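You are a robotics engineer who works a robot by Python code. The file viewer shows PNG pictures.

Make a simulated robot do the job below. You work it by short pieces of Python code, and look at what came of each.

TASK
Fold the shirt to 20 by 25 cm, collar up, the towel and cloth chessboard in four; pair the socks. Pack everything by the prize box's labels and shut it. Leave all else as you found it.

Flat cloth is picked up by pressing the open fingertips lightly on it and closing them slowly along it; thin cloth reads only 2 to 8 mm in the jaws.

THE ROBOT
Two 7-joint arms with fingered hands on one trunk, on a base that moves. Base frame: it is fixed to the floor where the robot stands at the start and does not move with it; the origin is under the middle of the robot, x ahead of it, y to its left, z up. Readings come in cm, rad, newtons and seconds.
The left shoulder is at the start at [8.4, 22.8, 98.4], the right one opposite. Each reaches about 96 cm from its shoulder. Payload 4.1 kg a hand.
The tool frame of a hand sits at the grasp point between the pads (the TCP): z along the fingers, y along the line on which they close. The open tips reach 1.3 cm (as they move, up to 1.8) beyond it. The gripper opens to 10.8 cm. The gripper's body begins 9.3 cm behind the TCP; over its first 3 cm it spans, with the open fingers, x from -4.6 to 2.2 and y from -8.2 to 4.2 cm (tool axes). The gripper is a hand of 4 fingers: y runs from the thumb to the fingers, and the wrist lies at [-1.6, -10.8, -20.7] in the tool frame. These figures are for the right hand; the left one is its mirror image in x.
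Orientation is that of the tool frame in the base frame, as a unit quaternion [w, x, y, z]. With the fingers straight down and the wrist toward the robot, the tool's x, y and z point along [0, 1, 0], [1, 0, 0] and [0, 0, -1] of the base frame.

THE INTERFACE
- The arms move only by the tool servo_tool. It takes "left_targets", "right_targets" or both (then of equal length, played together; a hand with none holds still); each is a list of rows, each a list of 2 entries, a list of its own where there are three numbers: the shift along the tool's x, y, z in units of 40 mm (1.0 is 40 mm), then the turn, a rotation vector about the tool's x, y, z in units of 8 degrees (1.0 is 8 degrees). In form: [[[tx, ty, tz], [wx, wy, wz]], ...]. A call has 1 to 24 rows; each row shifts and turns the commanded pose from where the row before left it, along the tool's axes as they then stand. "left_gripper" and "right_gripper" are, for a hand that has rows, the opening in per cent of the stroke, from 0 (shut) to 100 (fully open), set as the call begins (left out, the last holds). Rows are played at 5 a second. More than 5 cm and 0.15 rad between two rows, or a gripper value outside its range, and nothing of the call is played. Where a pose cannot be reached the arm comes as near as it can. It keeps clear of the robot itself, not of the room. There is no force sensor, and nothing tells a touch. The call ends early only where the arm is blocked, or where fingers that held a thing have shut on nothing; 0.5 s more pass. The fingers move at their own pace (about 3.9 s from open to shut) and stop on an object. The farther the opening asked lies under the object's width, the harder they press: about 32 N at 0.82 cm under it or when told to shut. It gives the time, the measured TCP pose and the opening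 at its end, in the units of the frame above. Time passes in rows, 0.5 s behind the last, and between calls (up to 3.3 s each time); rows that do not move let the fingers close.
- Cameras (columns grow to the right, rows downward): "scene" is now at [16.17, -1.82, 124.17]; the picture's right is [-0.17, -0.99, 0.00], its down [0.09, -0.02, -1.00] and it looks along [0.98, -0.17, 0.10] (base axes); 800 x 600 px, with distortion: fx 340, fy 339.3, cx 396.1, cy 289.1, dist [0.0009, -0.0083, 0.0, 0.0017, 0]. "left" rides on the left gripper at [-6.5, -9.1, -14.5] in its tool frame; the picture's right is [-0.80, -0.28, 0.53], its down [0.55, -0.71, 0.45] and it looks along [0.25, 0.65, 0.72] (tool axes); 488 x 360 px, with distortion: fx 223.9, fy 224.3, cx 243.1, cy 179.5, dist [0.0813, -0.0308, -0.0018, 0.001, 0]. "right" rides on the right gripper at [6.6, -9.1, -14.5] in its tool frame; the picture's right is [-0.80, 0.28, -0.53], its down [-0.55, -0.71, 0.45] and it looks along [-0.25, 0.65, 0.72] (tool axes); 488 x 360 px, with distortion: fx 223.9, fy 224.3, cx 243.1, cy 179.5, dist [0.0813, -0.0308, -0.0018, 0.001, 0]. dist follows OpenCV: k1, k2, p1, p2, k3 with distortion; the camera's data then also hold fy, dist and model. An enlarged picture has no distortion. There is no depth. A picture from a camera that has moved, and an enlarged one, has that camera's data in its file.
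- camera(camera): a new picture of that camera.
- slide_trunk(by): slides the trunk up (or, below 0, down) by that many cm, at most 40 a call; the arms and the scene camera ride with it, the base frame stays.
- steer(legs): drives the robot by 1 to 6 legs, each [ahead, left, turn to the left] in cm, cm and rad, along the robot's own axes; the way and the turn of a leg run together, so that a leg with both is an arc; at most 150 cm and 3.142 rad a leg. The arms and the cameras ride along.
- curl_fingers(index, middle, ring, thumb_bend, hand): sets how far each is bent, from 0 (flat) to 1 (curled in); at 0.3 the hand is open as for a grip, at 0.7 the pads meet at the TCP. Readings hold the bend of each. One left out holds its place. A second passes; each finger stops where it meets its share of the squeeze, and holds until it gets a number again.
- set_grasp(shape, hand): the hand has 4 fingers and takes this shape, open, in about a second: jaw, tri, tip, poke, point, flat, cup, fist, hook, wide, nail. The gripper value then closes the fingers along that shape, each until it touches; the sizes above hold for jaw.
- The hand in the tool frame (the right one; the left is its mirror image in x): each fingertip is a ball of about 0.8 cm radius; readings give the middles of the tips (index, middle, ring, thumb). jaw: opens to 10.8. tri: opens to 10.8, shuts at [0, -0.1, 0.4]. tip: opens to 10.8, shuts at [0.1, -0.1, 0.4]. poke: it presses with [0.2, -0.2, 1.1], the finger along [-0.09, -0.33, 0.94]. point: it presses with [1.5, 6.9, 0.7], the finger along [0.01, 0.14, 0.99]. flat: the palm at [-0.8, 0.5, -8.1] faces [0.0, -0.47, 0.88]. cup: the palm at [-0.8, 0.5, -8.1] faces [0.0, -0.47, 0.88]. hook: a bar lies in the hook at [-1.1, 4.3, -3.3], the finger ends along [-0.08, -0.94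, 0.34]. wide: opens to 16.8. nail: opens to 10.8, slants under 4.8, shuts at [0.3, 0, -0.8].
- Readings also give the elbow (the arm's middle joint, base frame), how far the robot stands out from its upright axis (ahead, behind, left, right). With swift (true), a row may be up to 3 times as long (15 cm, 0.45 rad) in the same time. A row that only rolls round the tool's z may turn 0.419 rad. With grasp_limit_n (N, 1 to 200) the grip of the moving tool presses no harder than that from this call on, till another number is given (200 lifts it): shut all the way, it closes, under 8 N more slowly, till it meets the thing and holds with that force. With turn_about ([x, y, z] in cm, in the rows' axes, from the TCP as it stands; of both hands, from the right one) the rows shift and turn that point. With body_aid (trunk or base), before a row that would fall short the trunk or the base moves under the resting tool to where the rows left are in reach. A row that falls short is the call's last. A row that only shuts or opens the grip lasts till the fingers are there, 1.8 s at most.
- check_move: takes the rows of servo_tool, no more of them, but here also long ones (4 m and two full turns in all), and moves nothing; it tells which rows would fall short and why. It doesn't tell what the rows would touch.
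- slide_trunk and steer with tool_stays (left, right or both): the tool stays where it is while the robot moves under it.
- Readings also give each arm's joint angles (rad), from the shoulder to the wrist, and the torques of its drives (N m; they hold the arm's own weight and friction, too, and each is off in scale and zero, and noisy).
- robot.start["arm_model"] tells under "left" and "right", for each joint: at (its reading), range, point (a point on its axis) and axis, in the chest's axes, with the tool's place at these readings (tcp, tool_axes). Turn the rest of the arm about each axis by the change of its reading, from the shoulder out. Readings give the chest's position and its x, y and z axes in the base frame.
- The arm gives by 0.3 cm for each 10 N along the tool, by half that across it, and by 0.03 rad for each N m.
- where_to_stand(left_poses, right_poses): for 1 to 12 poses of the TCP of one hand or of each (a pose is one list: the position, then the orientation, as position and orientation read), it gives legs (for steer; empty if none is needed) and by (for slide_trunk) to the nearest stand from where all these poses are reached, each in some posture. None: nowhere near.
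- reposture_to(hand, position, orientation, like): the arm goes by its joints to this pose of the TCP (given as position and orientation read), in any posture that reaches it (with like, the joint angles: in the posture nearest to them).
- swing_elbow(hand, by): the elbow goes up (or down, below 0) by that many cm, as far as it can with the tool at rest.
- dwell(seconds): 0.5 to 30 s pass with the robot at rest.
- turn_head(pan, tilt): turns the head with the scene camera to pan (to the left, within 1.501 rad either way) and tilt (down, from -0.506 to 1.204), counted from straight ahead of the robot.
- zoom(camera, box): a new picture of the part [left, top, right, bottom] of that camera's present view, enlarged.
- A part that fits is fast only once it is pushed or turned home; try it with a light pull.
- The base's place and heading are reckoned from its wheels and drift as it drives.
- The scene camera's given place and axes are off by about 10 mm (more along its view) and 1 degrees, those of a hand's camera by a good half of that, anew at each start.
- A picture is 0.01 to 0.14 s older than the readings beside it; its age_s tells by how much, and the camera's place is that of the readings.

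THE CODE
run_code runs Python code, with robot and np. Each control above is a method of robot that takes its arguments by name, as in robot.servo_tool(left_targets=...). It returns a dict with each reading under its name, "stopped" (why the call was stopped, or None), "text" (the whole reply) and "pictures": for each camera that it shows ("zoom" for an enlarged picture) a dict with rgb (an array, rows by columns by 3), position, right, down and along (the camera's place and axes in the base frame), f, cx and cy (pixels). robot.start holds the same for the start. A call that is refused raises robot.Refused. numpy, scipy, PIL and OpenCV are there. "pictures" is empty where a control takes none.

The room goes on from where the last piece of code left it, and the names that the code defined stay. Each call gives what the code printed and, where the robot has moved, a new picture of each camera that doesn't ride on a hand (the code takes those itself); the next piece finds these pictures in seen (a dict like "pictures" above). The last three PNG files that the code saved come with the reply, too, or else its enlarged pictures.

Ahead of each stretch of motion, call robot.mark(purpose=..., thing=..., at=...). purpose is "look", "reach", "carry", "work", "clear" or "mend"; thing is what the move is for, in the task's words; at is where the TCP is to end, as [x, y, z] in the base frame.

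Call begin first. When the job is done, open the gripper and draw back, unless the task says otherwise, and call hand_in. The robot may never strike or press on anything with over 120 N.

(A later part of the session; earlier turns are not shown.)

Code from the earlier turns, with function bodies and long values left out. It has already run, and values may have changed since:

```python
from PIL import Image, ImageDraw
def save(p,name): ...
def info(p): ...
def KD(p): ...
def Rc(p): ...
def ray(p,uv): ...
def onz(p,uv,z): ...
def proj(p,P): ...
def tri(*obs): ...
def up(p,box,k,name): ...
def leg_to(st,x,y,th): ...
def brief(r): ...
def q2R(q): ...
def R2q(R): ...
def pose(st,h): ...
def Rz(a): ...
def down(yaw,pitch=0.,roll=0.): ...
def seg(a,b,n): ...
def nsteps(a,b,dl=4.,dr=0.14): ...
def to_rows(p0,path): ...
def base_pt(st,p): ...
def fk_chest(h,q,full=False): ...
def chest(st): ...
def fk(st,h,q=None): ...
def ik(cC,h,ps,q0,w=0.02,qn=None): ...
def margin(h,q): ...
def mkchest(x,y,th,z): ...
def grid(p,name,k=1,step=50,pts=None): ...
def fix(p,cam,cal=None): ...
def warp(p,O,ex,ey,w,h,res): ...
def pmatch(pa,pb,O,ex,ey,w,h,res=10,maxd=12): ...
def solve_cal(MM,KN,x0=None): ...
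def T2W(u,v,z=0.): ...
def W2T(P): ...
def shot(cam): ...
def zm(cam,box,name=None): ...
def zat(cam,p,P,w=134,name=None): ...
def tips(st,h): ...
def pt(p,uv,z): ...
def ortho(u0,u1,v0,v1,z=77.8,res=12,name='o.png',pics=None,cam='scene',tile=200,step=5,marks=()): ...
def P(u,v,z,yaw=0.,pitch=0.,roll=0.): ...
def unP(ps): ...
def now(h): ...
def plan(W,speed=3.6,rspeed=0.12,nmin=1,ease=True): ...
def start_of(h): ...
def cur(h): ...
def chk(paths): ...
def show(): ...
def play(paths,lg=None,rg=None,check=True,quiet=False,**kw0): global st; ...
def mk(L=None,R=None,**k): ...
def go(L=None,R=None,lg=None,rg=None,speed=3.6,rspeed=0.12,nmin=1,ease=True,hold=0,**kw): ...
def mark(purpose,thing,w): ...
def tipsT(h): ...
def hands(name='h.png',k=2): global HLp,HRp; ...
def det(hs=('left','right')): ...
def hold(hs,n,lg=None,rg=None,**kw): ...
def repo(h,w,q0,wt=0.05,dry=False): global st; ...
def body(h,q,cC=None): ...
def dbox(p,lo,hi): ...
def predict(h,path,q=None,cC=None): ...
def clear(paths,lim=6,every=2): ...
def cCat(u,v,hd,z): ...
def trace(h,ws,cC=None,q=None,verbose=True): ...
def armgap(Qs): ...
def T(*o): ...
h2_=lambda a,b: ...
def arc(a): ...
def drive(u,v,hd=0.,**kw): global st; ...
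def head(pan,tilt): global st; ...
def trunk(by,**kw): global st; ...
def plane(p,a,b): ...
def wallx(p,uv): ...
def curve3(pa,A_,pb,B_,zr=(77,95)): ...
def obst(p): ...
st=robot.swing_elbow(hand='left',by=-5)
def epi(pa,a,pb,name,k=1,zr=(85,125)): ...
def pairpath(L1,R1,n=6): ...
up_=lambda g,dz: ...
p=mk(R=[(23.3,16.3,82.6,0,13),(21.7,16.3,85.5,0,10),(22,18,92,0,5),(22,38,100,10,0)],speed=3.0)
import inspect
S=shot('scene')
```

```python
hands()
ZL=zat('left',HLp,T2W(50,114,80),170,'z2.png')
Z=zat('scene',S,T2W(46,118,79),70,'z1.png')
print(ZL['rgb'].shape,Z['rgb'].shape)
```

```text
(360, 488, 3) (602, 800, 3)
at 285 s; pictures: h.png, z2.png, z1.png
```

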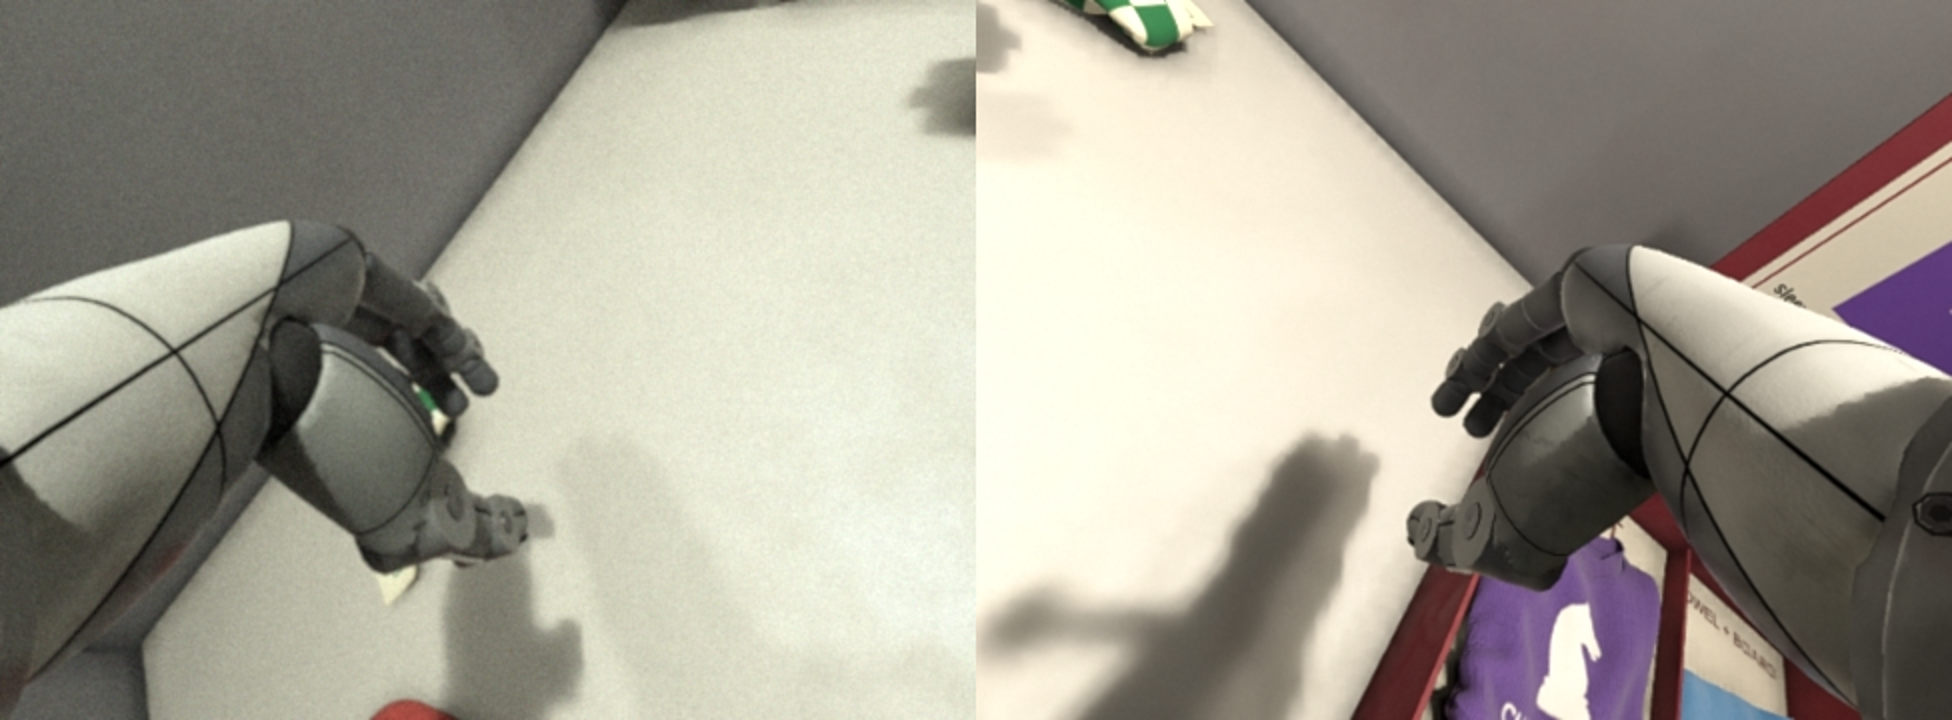

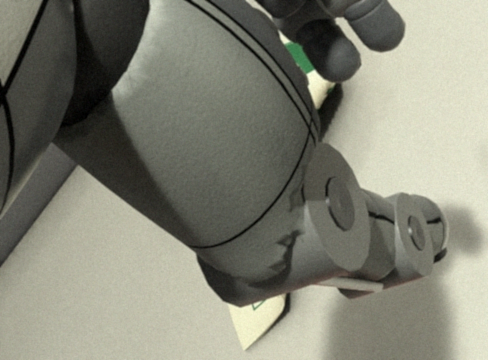

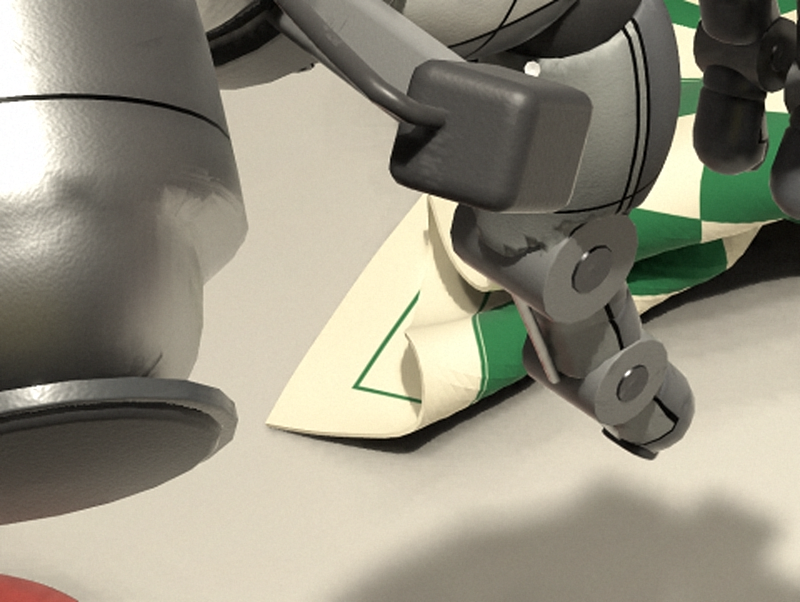

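```python
print(T((Z,(265,425)),(ZL,(245,350))))
for uv in [(265,425),(357,387),(400,436),(422,420),(408,330),(418,292),(428,198),(340,305),(480,400),(475,315)]:
    print(uv,[pt(Z,uv,z).round(1) for z in (77.9,79,80)])
for uv in [(245,350),(287,303),(230,305),(258,308)]:
    print(uv,[pt(ZL,uv,z).round(1) for z in (77.9,79,80)])
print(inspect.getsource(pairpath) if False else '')
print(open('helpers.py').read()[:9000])
```

```text
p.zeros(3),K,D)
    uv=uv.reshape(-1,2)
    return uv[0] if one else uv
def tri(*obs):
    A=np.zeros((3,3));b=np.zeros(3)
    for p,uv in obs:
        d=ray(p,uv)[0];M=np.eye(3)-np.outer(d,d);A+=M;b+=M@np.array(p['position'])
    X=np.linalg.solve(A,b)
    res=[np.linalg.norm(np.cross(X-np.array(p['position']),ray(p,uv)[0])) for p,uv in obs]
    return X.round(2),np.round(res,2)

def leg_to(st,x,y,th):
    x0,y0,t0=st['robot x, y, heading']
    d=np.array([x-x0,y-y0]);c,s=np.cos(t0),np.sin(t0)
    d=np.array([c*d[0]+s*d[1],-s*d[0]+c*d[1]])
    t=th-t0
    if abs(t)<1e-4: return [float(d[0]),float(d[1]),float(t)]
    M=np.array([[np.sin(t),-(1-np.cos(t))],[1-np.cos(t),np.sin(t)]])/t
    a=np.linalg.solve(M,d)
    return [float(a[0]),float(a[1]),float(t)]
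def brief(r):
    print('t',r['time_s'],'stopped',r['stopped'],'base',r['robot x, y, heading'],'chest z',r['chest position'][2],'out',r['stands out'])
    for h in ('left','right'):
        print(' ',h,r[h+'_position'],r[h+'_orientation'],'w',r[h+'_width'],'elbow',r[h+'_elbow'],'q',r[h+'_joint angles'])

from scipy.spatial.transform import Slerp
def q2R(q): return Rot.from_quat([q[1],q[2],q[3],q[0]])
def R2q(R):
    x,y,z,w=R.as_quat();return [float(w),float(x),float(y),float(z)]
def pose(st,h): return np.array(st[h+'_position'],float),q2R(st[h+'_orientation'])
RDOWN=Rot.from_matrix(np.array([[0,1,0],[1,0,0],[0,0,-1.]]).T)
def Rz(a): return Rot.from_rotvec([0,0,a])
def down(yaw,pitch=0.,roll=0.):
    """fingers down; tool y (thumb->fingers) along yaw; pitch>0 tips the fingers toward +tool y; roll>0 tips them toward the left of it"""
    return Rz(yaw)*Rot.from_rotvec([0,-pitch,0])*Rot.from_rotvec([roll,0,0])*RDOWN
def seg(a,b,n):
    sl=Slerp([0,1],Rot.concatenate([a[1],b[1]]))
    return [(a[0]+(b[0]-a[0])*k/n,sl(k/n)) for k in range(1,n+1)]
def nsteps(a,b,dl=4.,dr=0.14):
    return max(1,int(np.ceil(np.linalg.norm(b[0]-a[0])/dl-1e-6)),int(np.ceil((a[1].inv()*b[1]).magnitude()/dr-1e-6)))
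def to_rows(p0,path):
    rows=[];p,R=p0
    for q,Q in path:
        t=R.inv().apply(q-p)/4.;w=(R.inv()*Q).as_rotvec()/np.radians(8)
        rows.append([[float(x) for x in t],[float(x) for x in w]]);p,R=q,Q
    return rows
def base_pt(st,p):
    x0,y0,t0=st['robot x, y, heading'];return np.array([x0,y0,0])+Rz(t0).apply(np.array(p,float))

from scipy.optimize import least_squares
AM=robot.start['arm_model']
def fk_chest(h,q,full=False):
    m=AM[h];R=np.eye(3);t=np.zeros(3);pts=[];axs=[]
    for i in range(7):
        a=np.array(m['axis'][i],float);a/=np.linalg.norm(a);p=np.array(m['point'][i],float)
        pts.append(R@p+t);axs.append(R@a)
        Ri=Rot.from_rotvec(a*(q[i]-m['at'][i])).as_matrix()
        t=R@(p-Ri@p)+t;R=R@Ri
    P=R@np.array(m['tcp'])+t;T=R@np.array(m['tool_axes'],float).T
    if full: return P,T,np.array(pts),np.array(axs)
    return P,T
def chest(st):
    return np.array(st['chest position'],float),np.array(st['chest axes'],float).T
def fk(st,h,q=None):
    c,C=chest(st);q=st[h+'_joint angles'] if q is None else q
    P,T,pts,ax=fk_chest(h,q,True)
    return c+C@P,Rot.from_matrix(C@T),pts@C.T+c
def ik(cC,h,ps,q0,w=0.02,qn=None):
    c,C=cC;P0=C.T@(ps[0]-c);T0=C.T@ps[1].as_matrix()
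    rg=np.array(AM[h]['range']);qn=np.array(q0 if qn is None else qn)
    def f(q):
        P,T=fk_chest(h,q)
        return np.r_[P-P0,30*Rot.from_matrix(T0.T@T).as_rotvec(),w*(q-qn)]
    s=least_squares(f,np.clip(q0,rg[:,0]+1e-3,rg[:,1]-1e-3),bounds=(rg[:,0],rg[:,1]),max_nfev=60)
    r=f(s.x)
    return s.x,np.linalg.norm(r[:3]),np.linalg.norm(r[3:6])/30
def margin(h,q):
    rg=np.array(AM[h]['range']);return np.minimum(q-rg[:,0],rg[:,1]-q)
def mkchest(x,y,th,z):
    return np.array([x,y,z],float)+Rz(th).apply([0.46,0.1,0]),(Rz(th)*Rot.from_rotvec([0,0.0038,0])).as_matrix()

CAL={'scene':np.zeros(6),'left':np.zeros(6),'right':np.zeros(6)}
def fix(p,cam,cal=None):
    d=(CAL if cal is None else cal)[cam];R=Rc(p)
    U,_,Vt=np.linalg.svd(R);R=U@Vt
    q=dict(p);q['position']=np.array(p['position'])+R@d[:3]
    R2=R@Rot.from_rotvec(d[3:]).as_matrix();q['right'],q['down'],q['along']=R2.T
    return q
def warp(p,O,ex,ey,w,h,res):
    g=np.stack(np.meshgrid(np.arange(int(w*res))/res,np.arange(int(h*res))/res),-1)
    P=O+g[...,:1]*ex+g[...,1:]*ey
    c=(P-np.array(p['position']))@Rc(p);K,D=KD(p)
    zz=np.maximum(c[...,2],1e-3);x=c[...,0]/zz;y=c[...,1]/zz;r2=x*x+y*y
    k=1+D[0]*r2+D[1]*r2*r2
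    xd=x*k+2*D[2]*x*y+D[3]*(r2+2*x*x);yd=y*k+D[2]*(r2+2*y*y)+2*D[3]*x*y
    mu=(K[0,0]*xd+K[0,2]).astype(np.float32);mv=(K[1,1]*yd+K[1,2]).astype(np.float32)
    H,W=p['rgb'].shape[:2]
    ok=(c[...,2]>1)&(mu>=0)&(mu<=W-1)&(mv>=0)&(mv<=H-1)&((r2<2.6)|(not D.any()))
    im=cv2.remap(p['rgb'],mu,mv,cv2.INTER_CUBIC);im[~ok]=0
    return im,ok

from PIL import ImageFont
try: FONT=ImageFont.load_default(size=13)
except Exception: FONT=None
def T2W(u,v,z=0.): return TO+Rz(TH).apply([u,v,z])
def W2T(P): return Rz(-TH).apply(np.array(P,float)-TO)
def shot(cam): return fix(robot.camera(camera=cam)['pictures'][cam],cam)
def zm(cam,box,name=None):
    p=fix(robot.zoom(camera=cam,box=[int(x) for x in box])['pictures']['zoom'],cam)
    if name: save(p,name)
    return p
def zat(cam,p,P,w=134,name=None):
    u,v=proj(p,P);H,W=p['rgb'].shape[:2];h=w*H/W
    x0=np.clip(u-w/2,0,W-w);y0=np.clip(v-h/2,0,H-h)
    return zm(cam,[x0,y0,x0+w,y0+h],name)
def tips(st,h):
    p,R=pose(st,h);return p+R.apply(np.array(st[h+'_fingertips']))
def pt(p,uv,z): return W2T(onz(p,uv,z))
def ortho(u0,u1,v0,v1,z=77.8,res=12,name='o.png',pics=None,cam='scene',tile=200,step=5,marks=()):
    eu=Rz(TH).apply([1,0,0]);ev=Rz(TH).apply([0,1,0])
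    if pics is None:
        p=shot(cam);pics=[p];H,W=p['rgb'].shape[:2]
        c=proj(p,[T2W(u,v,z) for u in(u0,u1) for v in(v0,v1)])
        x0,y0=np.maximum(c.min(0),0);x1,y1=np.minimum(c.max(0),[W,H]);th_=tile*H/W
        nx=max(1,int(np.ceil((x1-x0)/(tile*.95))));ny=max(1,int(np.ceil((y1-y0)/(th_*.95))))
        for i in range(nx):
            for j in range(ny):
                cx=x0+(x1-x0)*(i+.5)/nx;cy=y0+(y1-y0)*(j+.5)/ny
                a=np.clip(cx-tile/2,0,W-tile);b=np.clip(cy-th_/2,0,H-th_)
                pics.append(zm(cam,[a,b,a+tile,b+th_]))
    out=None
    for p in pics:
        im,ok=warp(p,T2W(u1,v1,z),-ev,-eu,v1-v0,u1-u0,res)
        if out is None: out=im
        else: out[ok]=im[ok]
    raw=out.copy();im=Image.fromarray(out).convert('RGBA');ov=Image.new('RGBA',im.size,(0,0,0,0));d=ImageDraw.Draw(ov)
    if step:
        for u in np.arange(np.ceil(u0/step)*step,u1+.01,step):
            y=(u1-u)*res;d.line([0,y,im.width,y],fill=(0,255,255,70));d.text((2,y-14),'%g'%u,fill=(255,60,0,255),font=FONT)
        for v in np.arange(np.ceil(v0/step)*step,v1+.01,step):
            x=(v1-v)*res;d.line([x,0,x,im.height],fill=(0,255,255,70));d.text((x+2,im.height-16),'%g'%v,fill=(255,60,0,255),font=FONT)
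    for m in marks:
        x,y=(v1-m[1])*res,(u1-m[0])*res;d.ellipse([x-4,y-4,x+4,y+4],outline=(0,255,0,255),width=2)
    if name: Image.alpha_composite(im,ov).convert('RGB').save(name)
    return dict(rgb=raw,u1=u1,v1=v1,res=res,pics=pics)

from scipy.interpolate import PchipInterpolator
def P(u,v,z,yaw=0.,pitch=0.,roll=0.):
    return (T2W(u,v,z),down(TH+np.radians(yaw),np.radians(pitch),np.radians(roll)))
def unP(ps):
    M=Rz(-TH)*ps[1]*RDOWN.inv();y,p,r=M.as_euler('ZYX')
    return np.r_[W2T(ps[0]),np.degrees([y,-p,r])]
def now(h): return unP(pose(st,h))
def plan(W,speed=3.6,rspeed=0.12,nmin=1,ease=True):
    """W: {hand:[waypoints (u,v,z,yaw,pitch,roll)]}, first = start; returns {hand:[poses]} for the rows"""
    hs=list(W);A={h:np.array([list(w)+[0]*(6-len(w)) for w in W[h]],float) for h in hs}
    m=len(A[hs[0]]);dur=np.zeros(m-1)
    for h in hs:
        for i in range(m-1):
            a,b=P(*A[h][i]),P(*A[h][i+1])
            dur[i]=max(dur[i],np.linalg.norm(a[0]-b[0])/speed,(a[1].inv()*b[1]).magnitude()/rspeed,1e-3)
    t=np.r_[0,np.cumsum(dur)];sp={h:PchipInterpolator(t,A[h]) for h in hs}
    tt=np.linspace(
at 285 s; pictures: none, as the robot has not moved
```

```python
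print(T((Z,(265,425)),(ZL,(245,350))))
for uv in [(265,425),(357,387),(400,436),(422,420),(408,330),(418,292),(428,198),(340,305),(480,400),(475,315)]:
    print(uv,[pt(Z,uv,z).round(1) for z in (77.9,79,80)])
for uv in [(245,350),(287,303),(230,305),(258,308)]:
    print(uv,[pt(ZL,uv,z).round(1) for z in (77.9,79,80)])
```

```text
(array([ 44.67, 122.07,  76.07]), array([0.04, 0.04]))
(265, 425) [array([ 43.1, 121.1,  77.9]), array([ 42.1, 120.5,  79. ]), array([ 41.3, 120. ,  80. ])]
(357, 387) [array([ 44.3, 119.1,  77.9]), array([ 43.4, 118.5,  79. ]), array([ 42.5, 118. ,  80. ])]
(400, 436) [array([ 42.7, 117.6,  77.9]), array([ 41.8, 117.1,  79. ]), array([ 40.9, 116.6,  80. ])]
(422, 420) [array([ 43.2, 117.2,  77.9]), array([ 42.3, 116.7,  79. ]), array([ 41.4, 116.2,  80. ])]
(408, 330) [array([ 46.3, 118.2,  77.9]), array([ 45.3, 117.7,  79. ]), array([ 44.4, 117.2,  80. ])]
(418, 292) [array([ 47.6, 118.3,  77.9]), array([ 46.6, 117.7,  79. ]), array([ 45.7, 117.3,  80. ])]
(428, 198) [array([ 50.9, 118.8,  77.9]), array([ 49.9, 118.2,  79. ]), array([ 48.9, 117.7,  80. ])]
(340, 305) [array([ 47.1, 120.2,  77.9]), array([ 46.1, 119.6,  79. ]), array([ 45.2, 119.1,  80. ])]
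(480, 400) [array([ 43.9, 115.9,  77.9]), array([ 42.9, 115.4,  79. ]), array([ 42.1, 114.9,  80. ])]
(475, 315) [array([ 46.8, 116.6,  77.9]), array([ 45.8, 116.1,  79. ]), array([ 44.9, 115.7,  80. ])]
(245, 350) [array([ 43.4, 121. ,  77.9]), array([ 42.6, 120.4,  79. ]), array([ 41.9, 119.8,  80. ])]
(287, 303) [array([ 42.9, 117.2,  77.9]), array([ 42.1, 116.6,  79. ]), array([ 41.4, 116.2,  80. ])]
(230, 305) [array([ 46.4, 120.3,  77.9]), array([ 45.5, 119.7,  79. ]), array([ 44.7, 119.1,  80. ])]
(258, 308) [array([ 44.4, 118.9,  77.9]), array([ 43.6, 118.3,  79. ]), array([ 42.9, 117.8,  80. ])]
at 285 s; pictures: none, as the robot has not moved
```

```python
g=(44.1,119.9,79.05,0,0,0)
p=mk(L=[(39,116,90,-8,0,0),(44.1,119.9,82.6,0,0,0)])
print(chk(p));clear(p)
mark('reach','cloth chessboard',g)
play(p,lg=32)
hands()
ZL=zat('left',HLp,T2W(44.5,119.5,78.5),170,'z2.png')
S=shot('scene');Z=zat('scene',S,T2W(46,118,79),70,'z1.png')
print(tipsT('left'))
```

```text
(True, 'every row is in reach')
 clear left {} end q [ 0.79  0.86 -1.12  1.27  0.69 -0.7   0.88] min margin 0.46
t 287.4 stopped None base [-32.13  83.63] -0.009 chest 129.49
  left [ 44.11 119.98  82.59   0.03  -0.25   0.06] err [ 0.01  0.08 -0.01] w 3.25 elbow [  2. 131. 113.] q [ 0.78  0.87 -1.11  1.29  0.69 -0.71  0.88]
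  right [ 22.41  62.11 100.11  10.16   0.08   0.08] err [0. 0. 0.] w 3.74 elbow [ -4.  28. 120.] q [ 0.77  1.16 -1.09  2.38  0.55 -1.27  1.27]
[[ 46.61 119.03  82.08]
 [ 46.61 120.97  82.13]
 [ 46.64 122.77  82.57]
 [ 41.46 120.2   82.25]]
at 287 s; pictures: scene, h.png, z2.png, z1.png
```

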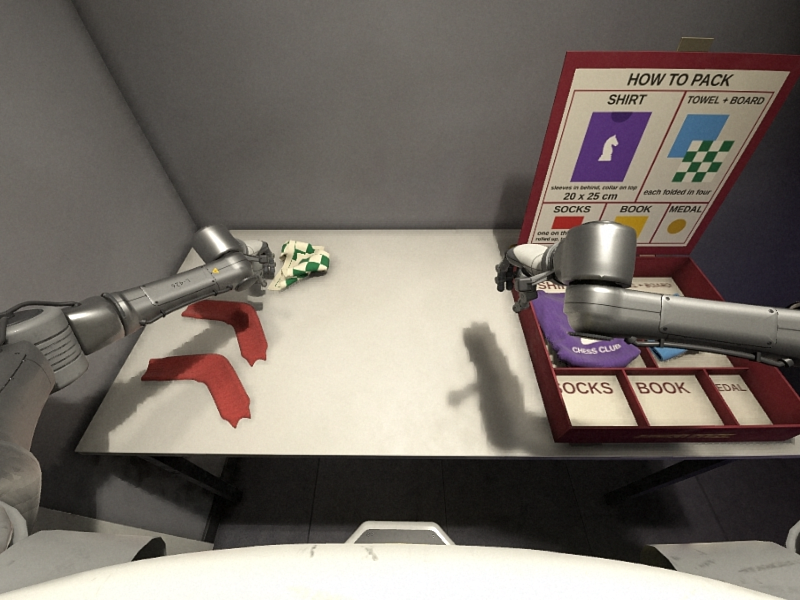

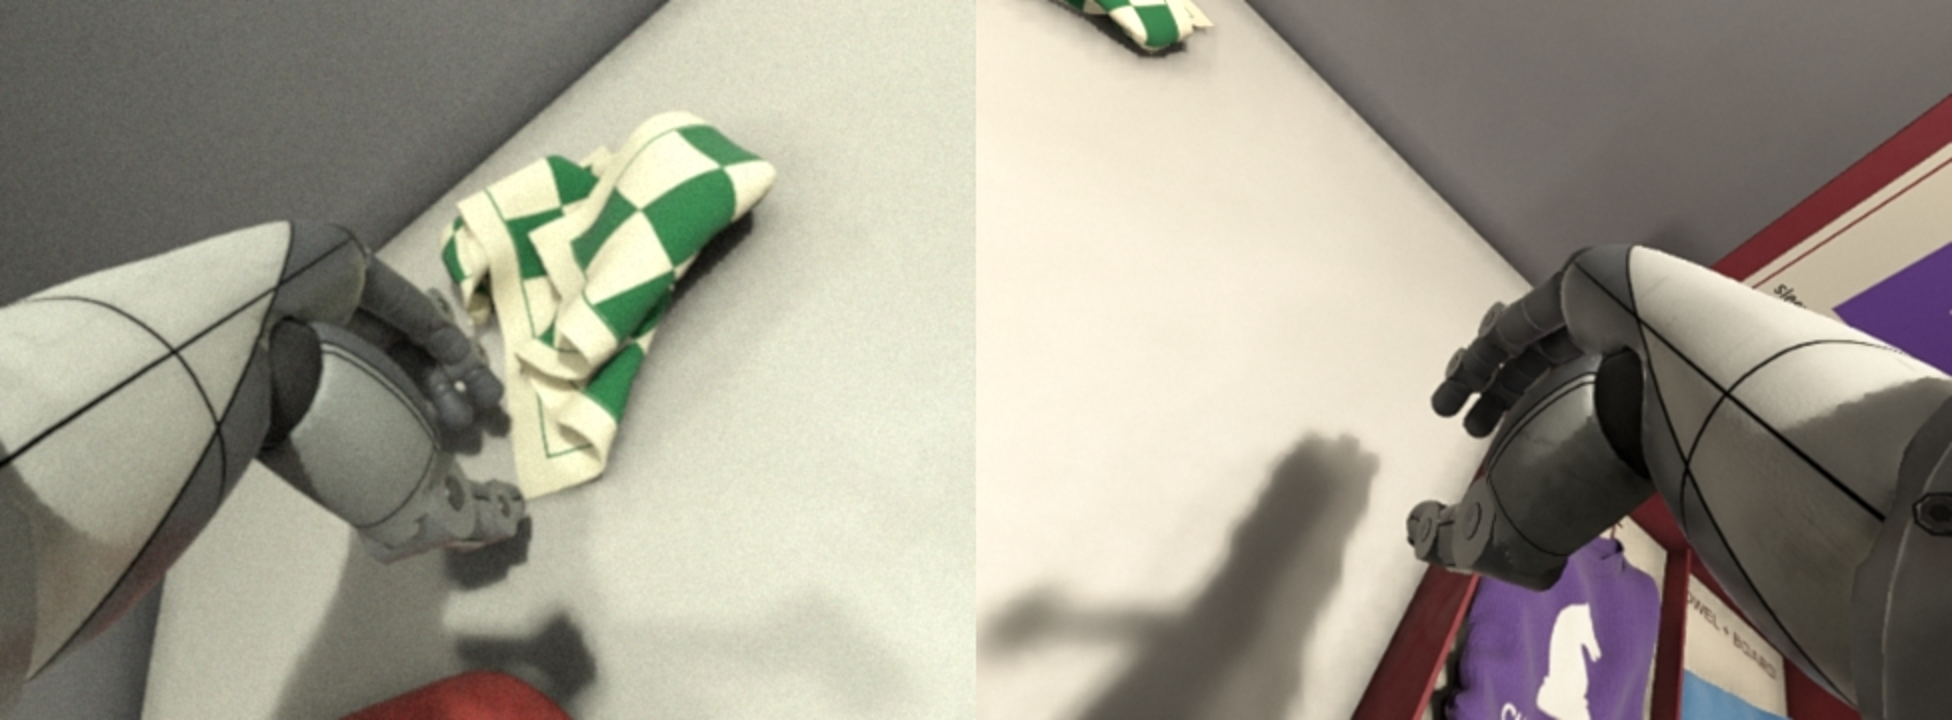

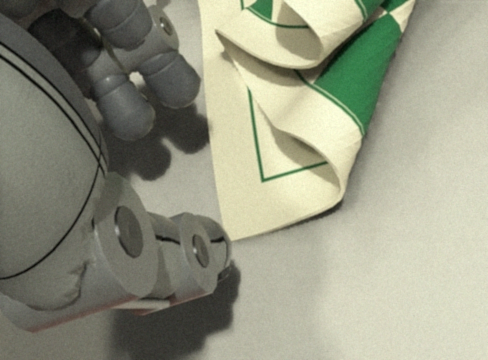

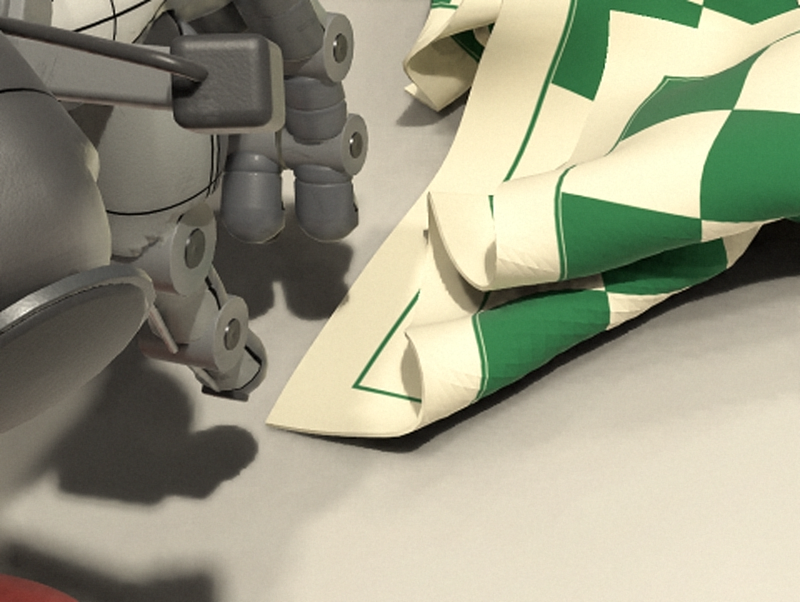

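```python
print(T((Z,(357,387)),(ZL,(263,180))))
print(T((Z,(418,292)),(ZL,(250,90))))
print(T((Z,(408,332)),(ZL,(272,125))))
print(T((Z,(400,436)),(ZL,(338,203))))
for uv in [(224,240),(215,190),(210,150),(205,90),(280,225),(338,203)]:
    print(uv,[pt(ZL,uv,z).round(1) for z in (77.8,78.3,79)])
```

```text
(array([ 44.91, 119.36,  77.21]), array([0.04, 0.04]))
(array([ 47.93, 118.3 ,  77.63]), array([0.15, 0.15]))
(array([ 45.91, 117.98,  78.24]), array([0.08, 0.08]))
(array([ 42.36, 117.27,  78.36]), array([0.13, 0.13]))
(224, 240) [array([ 43.5, 121.2,  77.8]), array([ 43.3, 121.1,  78.3]), array([ 43. , 120.8,  79. ])]
(215, 190) [array([ 45.3, 120.9,  77.8]), array([ 45. , 120.7,  78.3]), array([ 44.6, 120.4,  79. ])]
(210, 150) [array([ 46.7, 120.5,  77.8]), array([ 46.4, 120.3,  78.3]), array([ 46. , 120.1,  79. ])]
(205, 90) [array([ 49.1, 119.8,  77.8]), array([ 48.7, 119.6,  78.3]), array([ 48.2, 119.4,  79. ])]
(280, 225) [array([ 43. , 119.3,  77.8]), array([ 42.8, 119.1,  78.3]), array([ 42.5, 118.9,  79. ])]
(338, 203) [array([ 42.7, 117.3,  77.8]), array([ 42.5, 117.2,  78.3]), array([ 42.2, 117. ,  79. ])]
at 287 s; pictures: none, as the robot has not moved
```

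```python
g=(44.3,119.7,79.05,0,0,0)
go(L=[(44.3,119.7,80.6,0,0,0),g],speed=1.3,quiet=True)
print(now('left'),tipsT('left'))
hold(('left',),8,lg=0)
print(now('left'),st['left_width'],tipsT('left'))
hands()
ZL=zat('left',HLp,T2W(44.5,119.5,78.5),170,'z2.png')
S=shot('scene');Z=zat('scene',S,T2W(46,118,79),70,'z1.png')
```

```text
[ 44.41 119.71  79.32  -0.06   0.15   0.17] [[ 46.84 118.87  78.91]
 [ 46.92 120.69  78.88]
 [ 46.95 122.5   79.33]
 [ 41.77 119.94  78.96]]
t 292.4 stopped None base [-32.13  83.63] -0.009 chest 129.49
  left [ 44.4  119.73  79.33  -0.06   0.24   0.1 ] err [0.1  0.03 0.28] w 0.0 elbow [  2. 129. 111.] q [ 0.76  0.8  -1.11  1.18  0.66 -0.65  0.86]
  right [ 22.37  62.08 100.12  10.16   0.08   0.08] err [0. 0. 0.] w 3.74 elbow [ -4.  28. 120.] q [ 0.77  1.16 -1.09  2.38  0.55 -1.27  1.27]
[ 44.4  119.73  79.33  -0.06   0.24   0.1 ] 0.0 [[ 44.9  118.58  78.83]
 [ 43.27 120.85  79.48]
 [ 44.38 122.51  79.33]
 [ 44.73 119.41  79.26]]
at 295 s; pictures: scene, h.png, z2.png, z1.png
```

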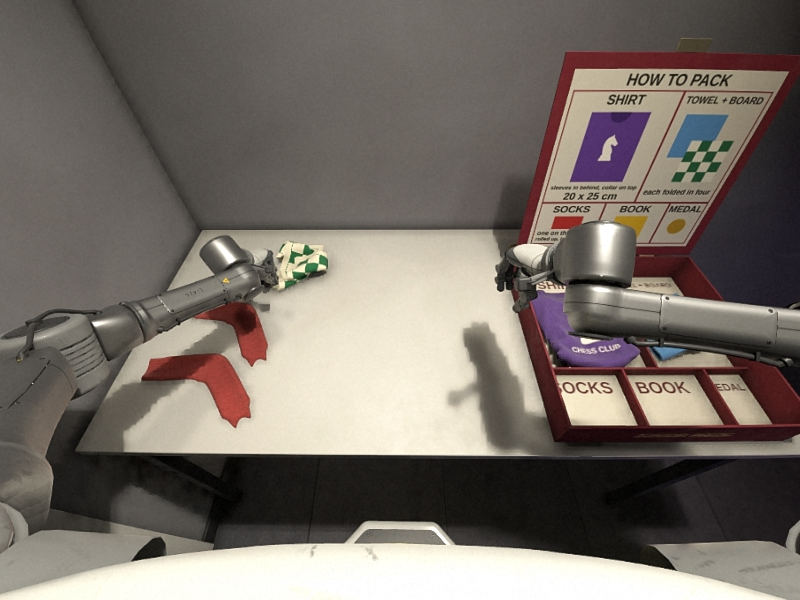

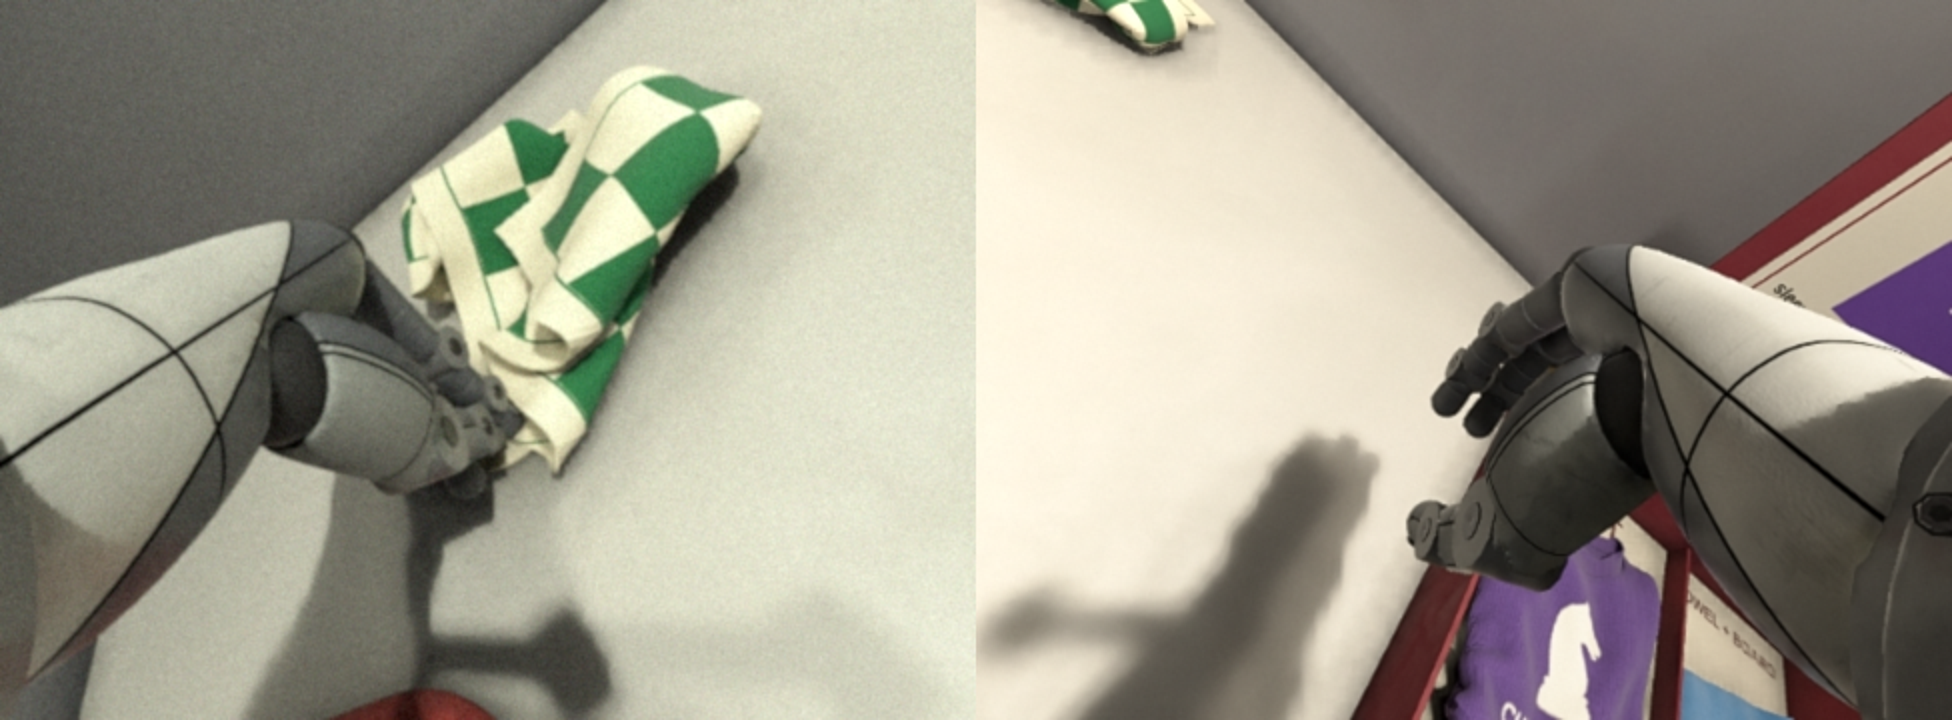

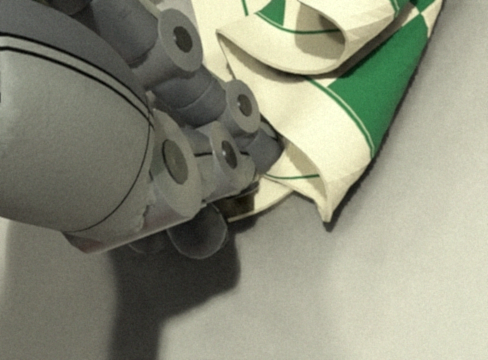

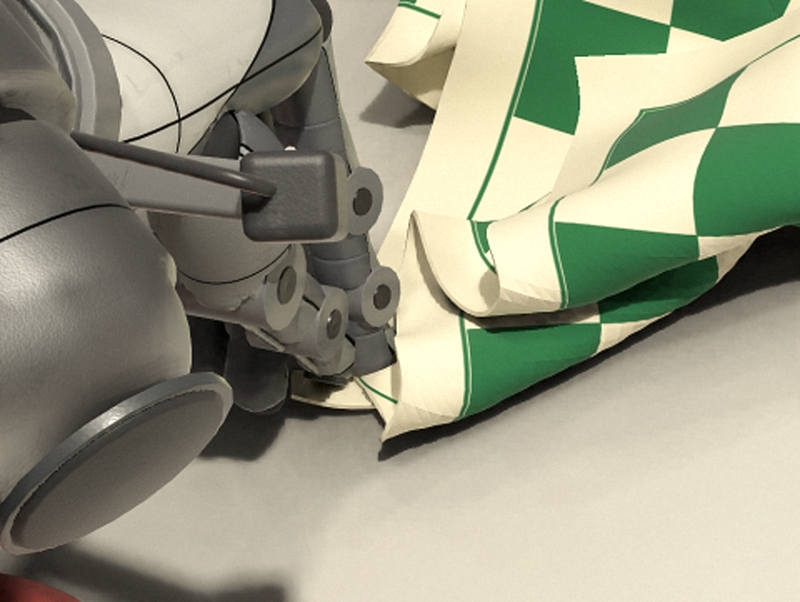

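```python
mark('work','cloth chessboard',(32,97,124))
go(L=[(44.3,119.5,82,0,0,0),(43,116,92,-5,5,0)],speed=2.4)
print(tipsT('left'))
hands()
S=shot('scene');Z=zat('scene',S,T2W(46,114,86),130,'z1.png')
```

```text
t 297.1 stopped None base [-32.13  83.63] -0.009 chest 129.51
  left [ 43.02 116.03  91.98  -5.2    5.05   0.1 ] err [ 0.02  0.03 -0.02] w 0.0 elbow [  0. 135. 117.] q [ 0.79  0.99 -1.04  1.6   0.62 -0.81  0.94]
  right [ 22.41  62.12 100.11  10.16   0.08   0.08] err [0. 0. 0.] w 3.74 elbow [ -4.  28. 120.] q [ 0.77  1.16 -1.09  2.38  0.55 -1.27  1.27]
[[ 43.55 114.86  91.62]
 [ 43.03 117.02  91.87]
 [ 43.67 118.77  92.07]
 [ 42.76 115.79  91.96]]
at 297 s; pictures: scene, h.png, z1.png
```

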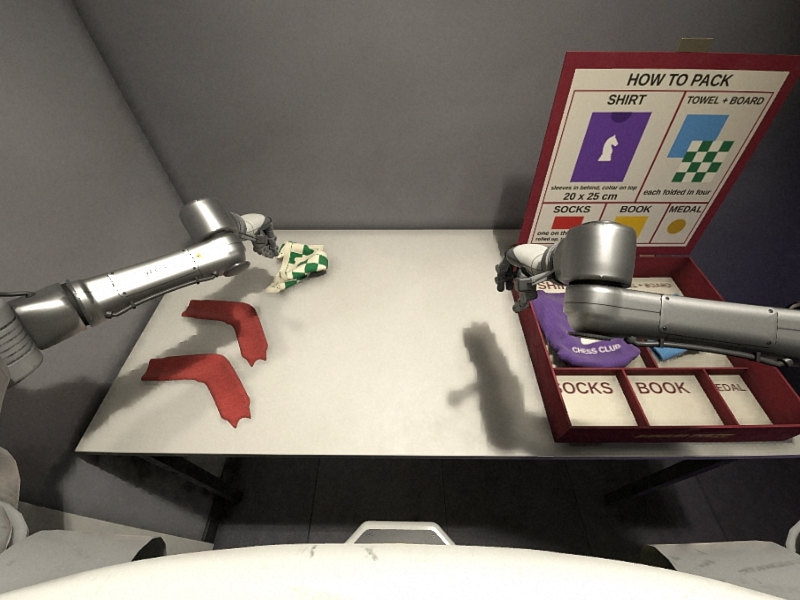

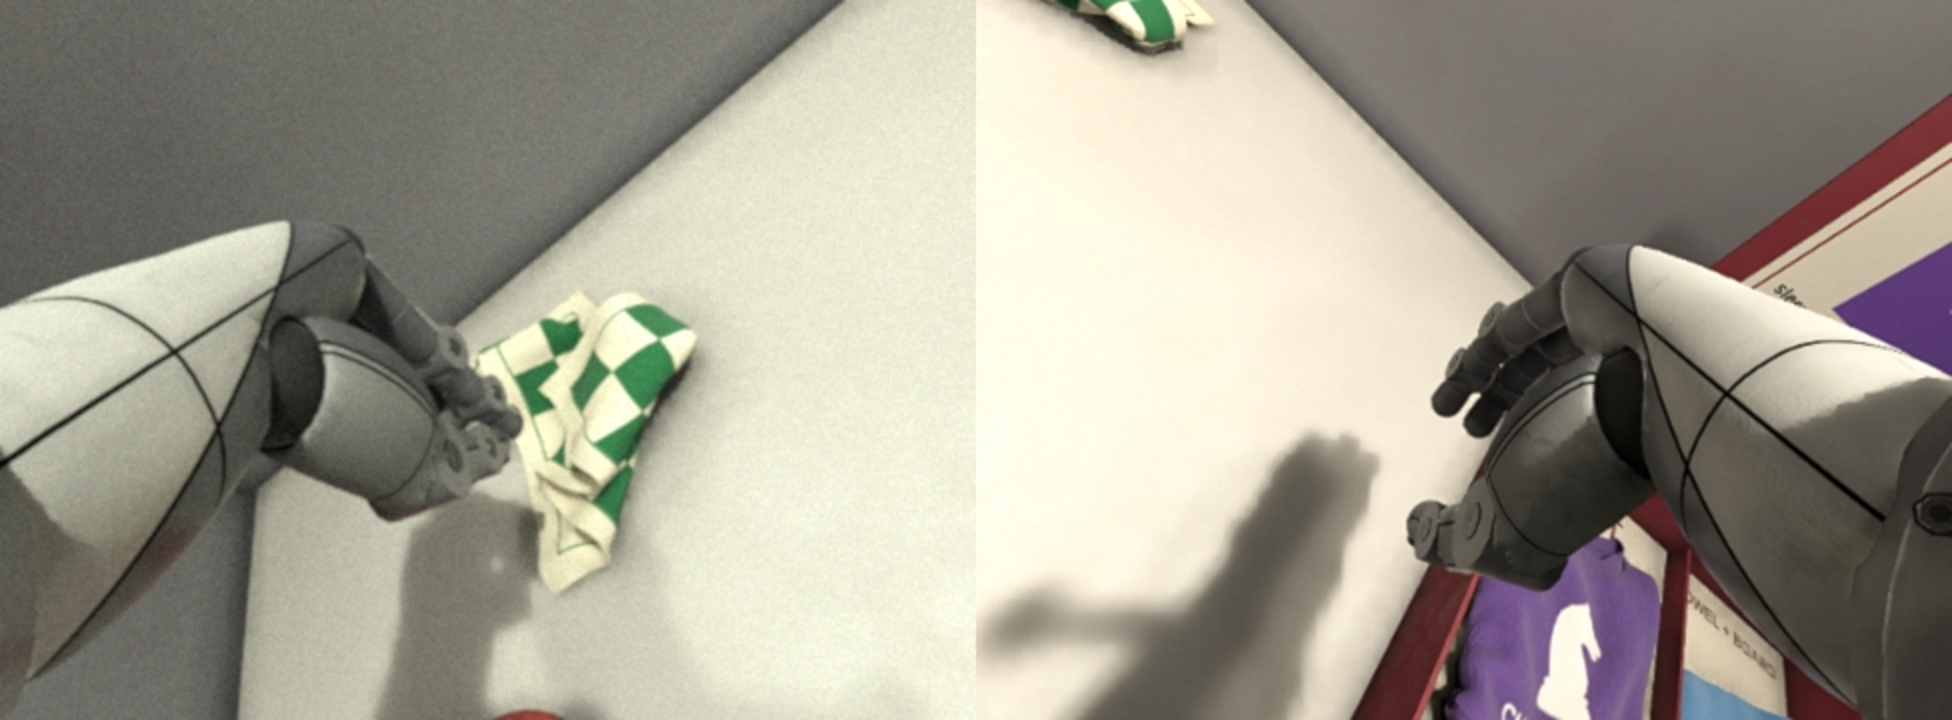

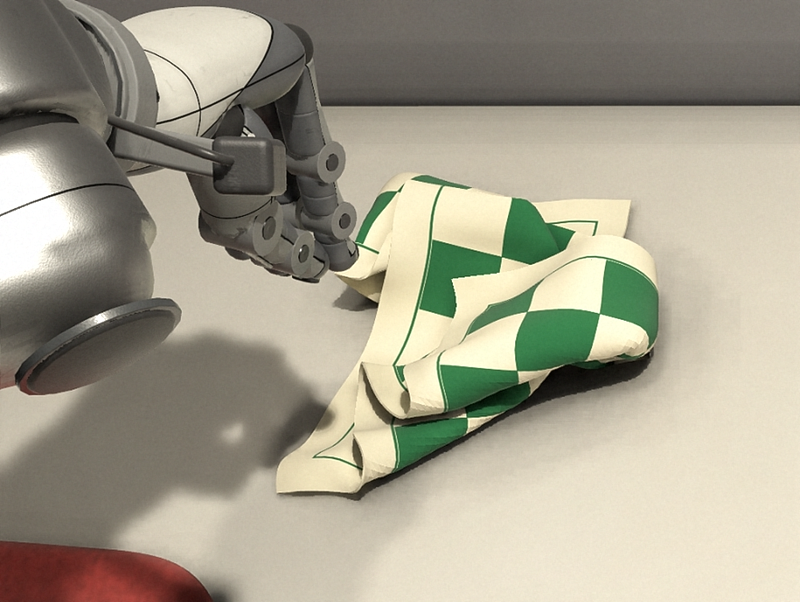

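```python
ZL=zat('left',HLp,T2W(45,118.5,78.5),100,'z2.png')
Z=zat('scene',S,T2W(45.5,118,79),56,'z1.png')
o=ortho(38,54,110,126,z=77.9,res=50,pics=[ZL],step=1,name='o.png')
```

```text
at 297 s; pictures: z2.png, z1.png, o.png
```

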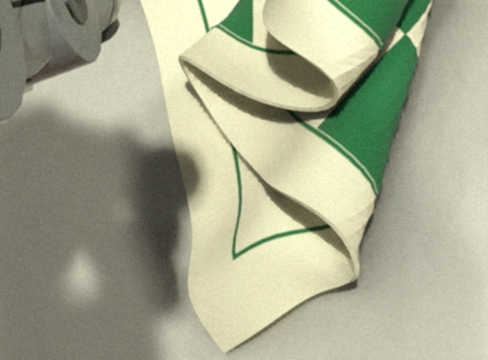

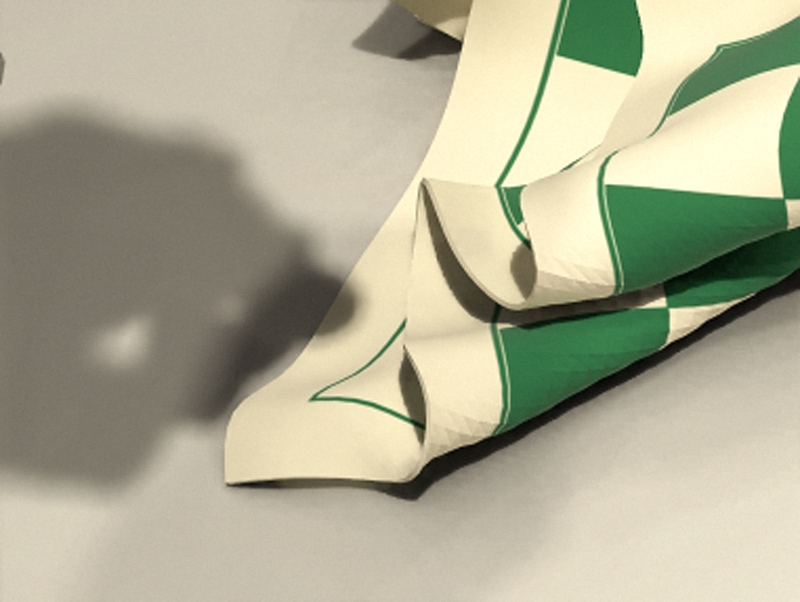

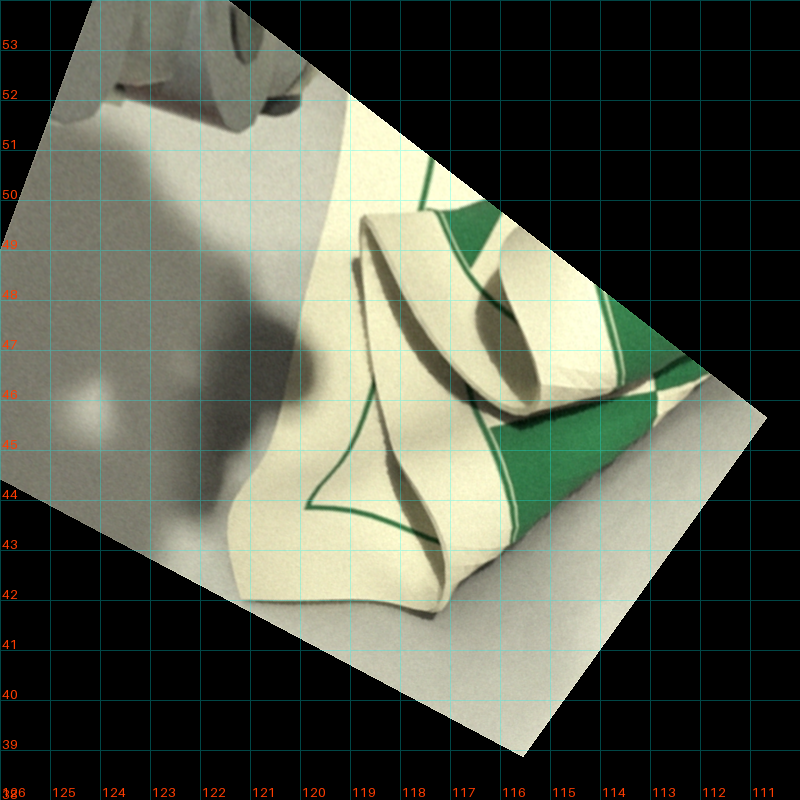

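```python
g=(45.55,119.55,79.05,8,-1,0)
mark('mend','cloth chessboard',g)
go(L=[(45,119,85,5,0,0),(45.55,119.55,81.6,8,-1,0)],lg=34,speed=2.0,hold=1,quiet=True)
print(now('left'),st['left_width'],tipsT('left'))
go(L=[g],speed=1.0,quiet=True)
print(now('left'),tipsT('left'))
hands()
ZL=zat('left',HLp,T2W(45,119.5,78.5),150,'z2.png')
S=shot('scene');Z=zat('scene',S,T2W(46,118,79),60,'z1.png')
```

```text
[ 45.54 119.58  81.59   7.81  -1.13  -0.17] 3.8 [[ 48.18 119.03  81.14]
 [ 47.94 120.82  81.13]
 [ 47.88 122.68  81.69]
 [ 42.76 119.45  81.36]]
[ 45.6  119.54  79.35   7.89  -0.81  -0.16] [[ 48.27 119.15  78.93]
 [ 48.01 120.78  78.9 ]
 [ 47.94 122.64  79.46]
 [ 42.83 119.41  79.11]]
at 300 s; pictures: scene, h.png, z2.png, z1.png
```

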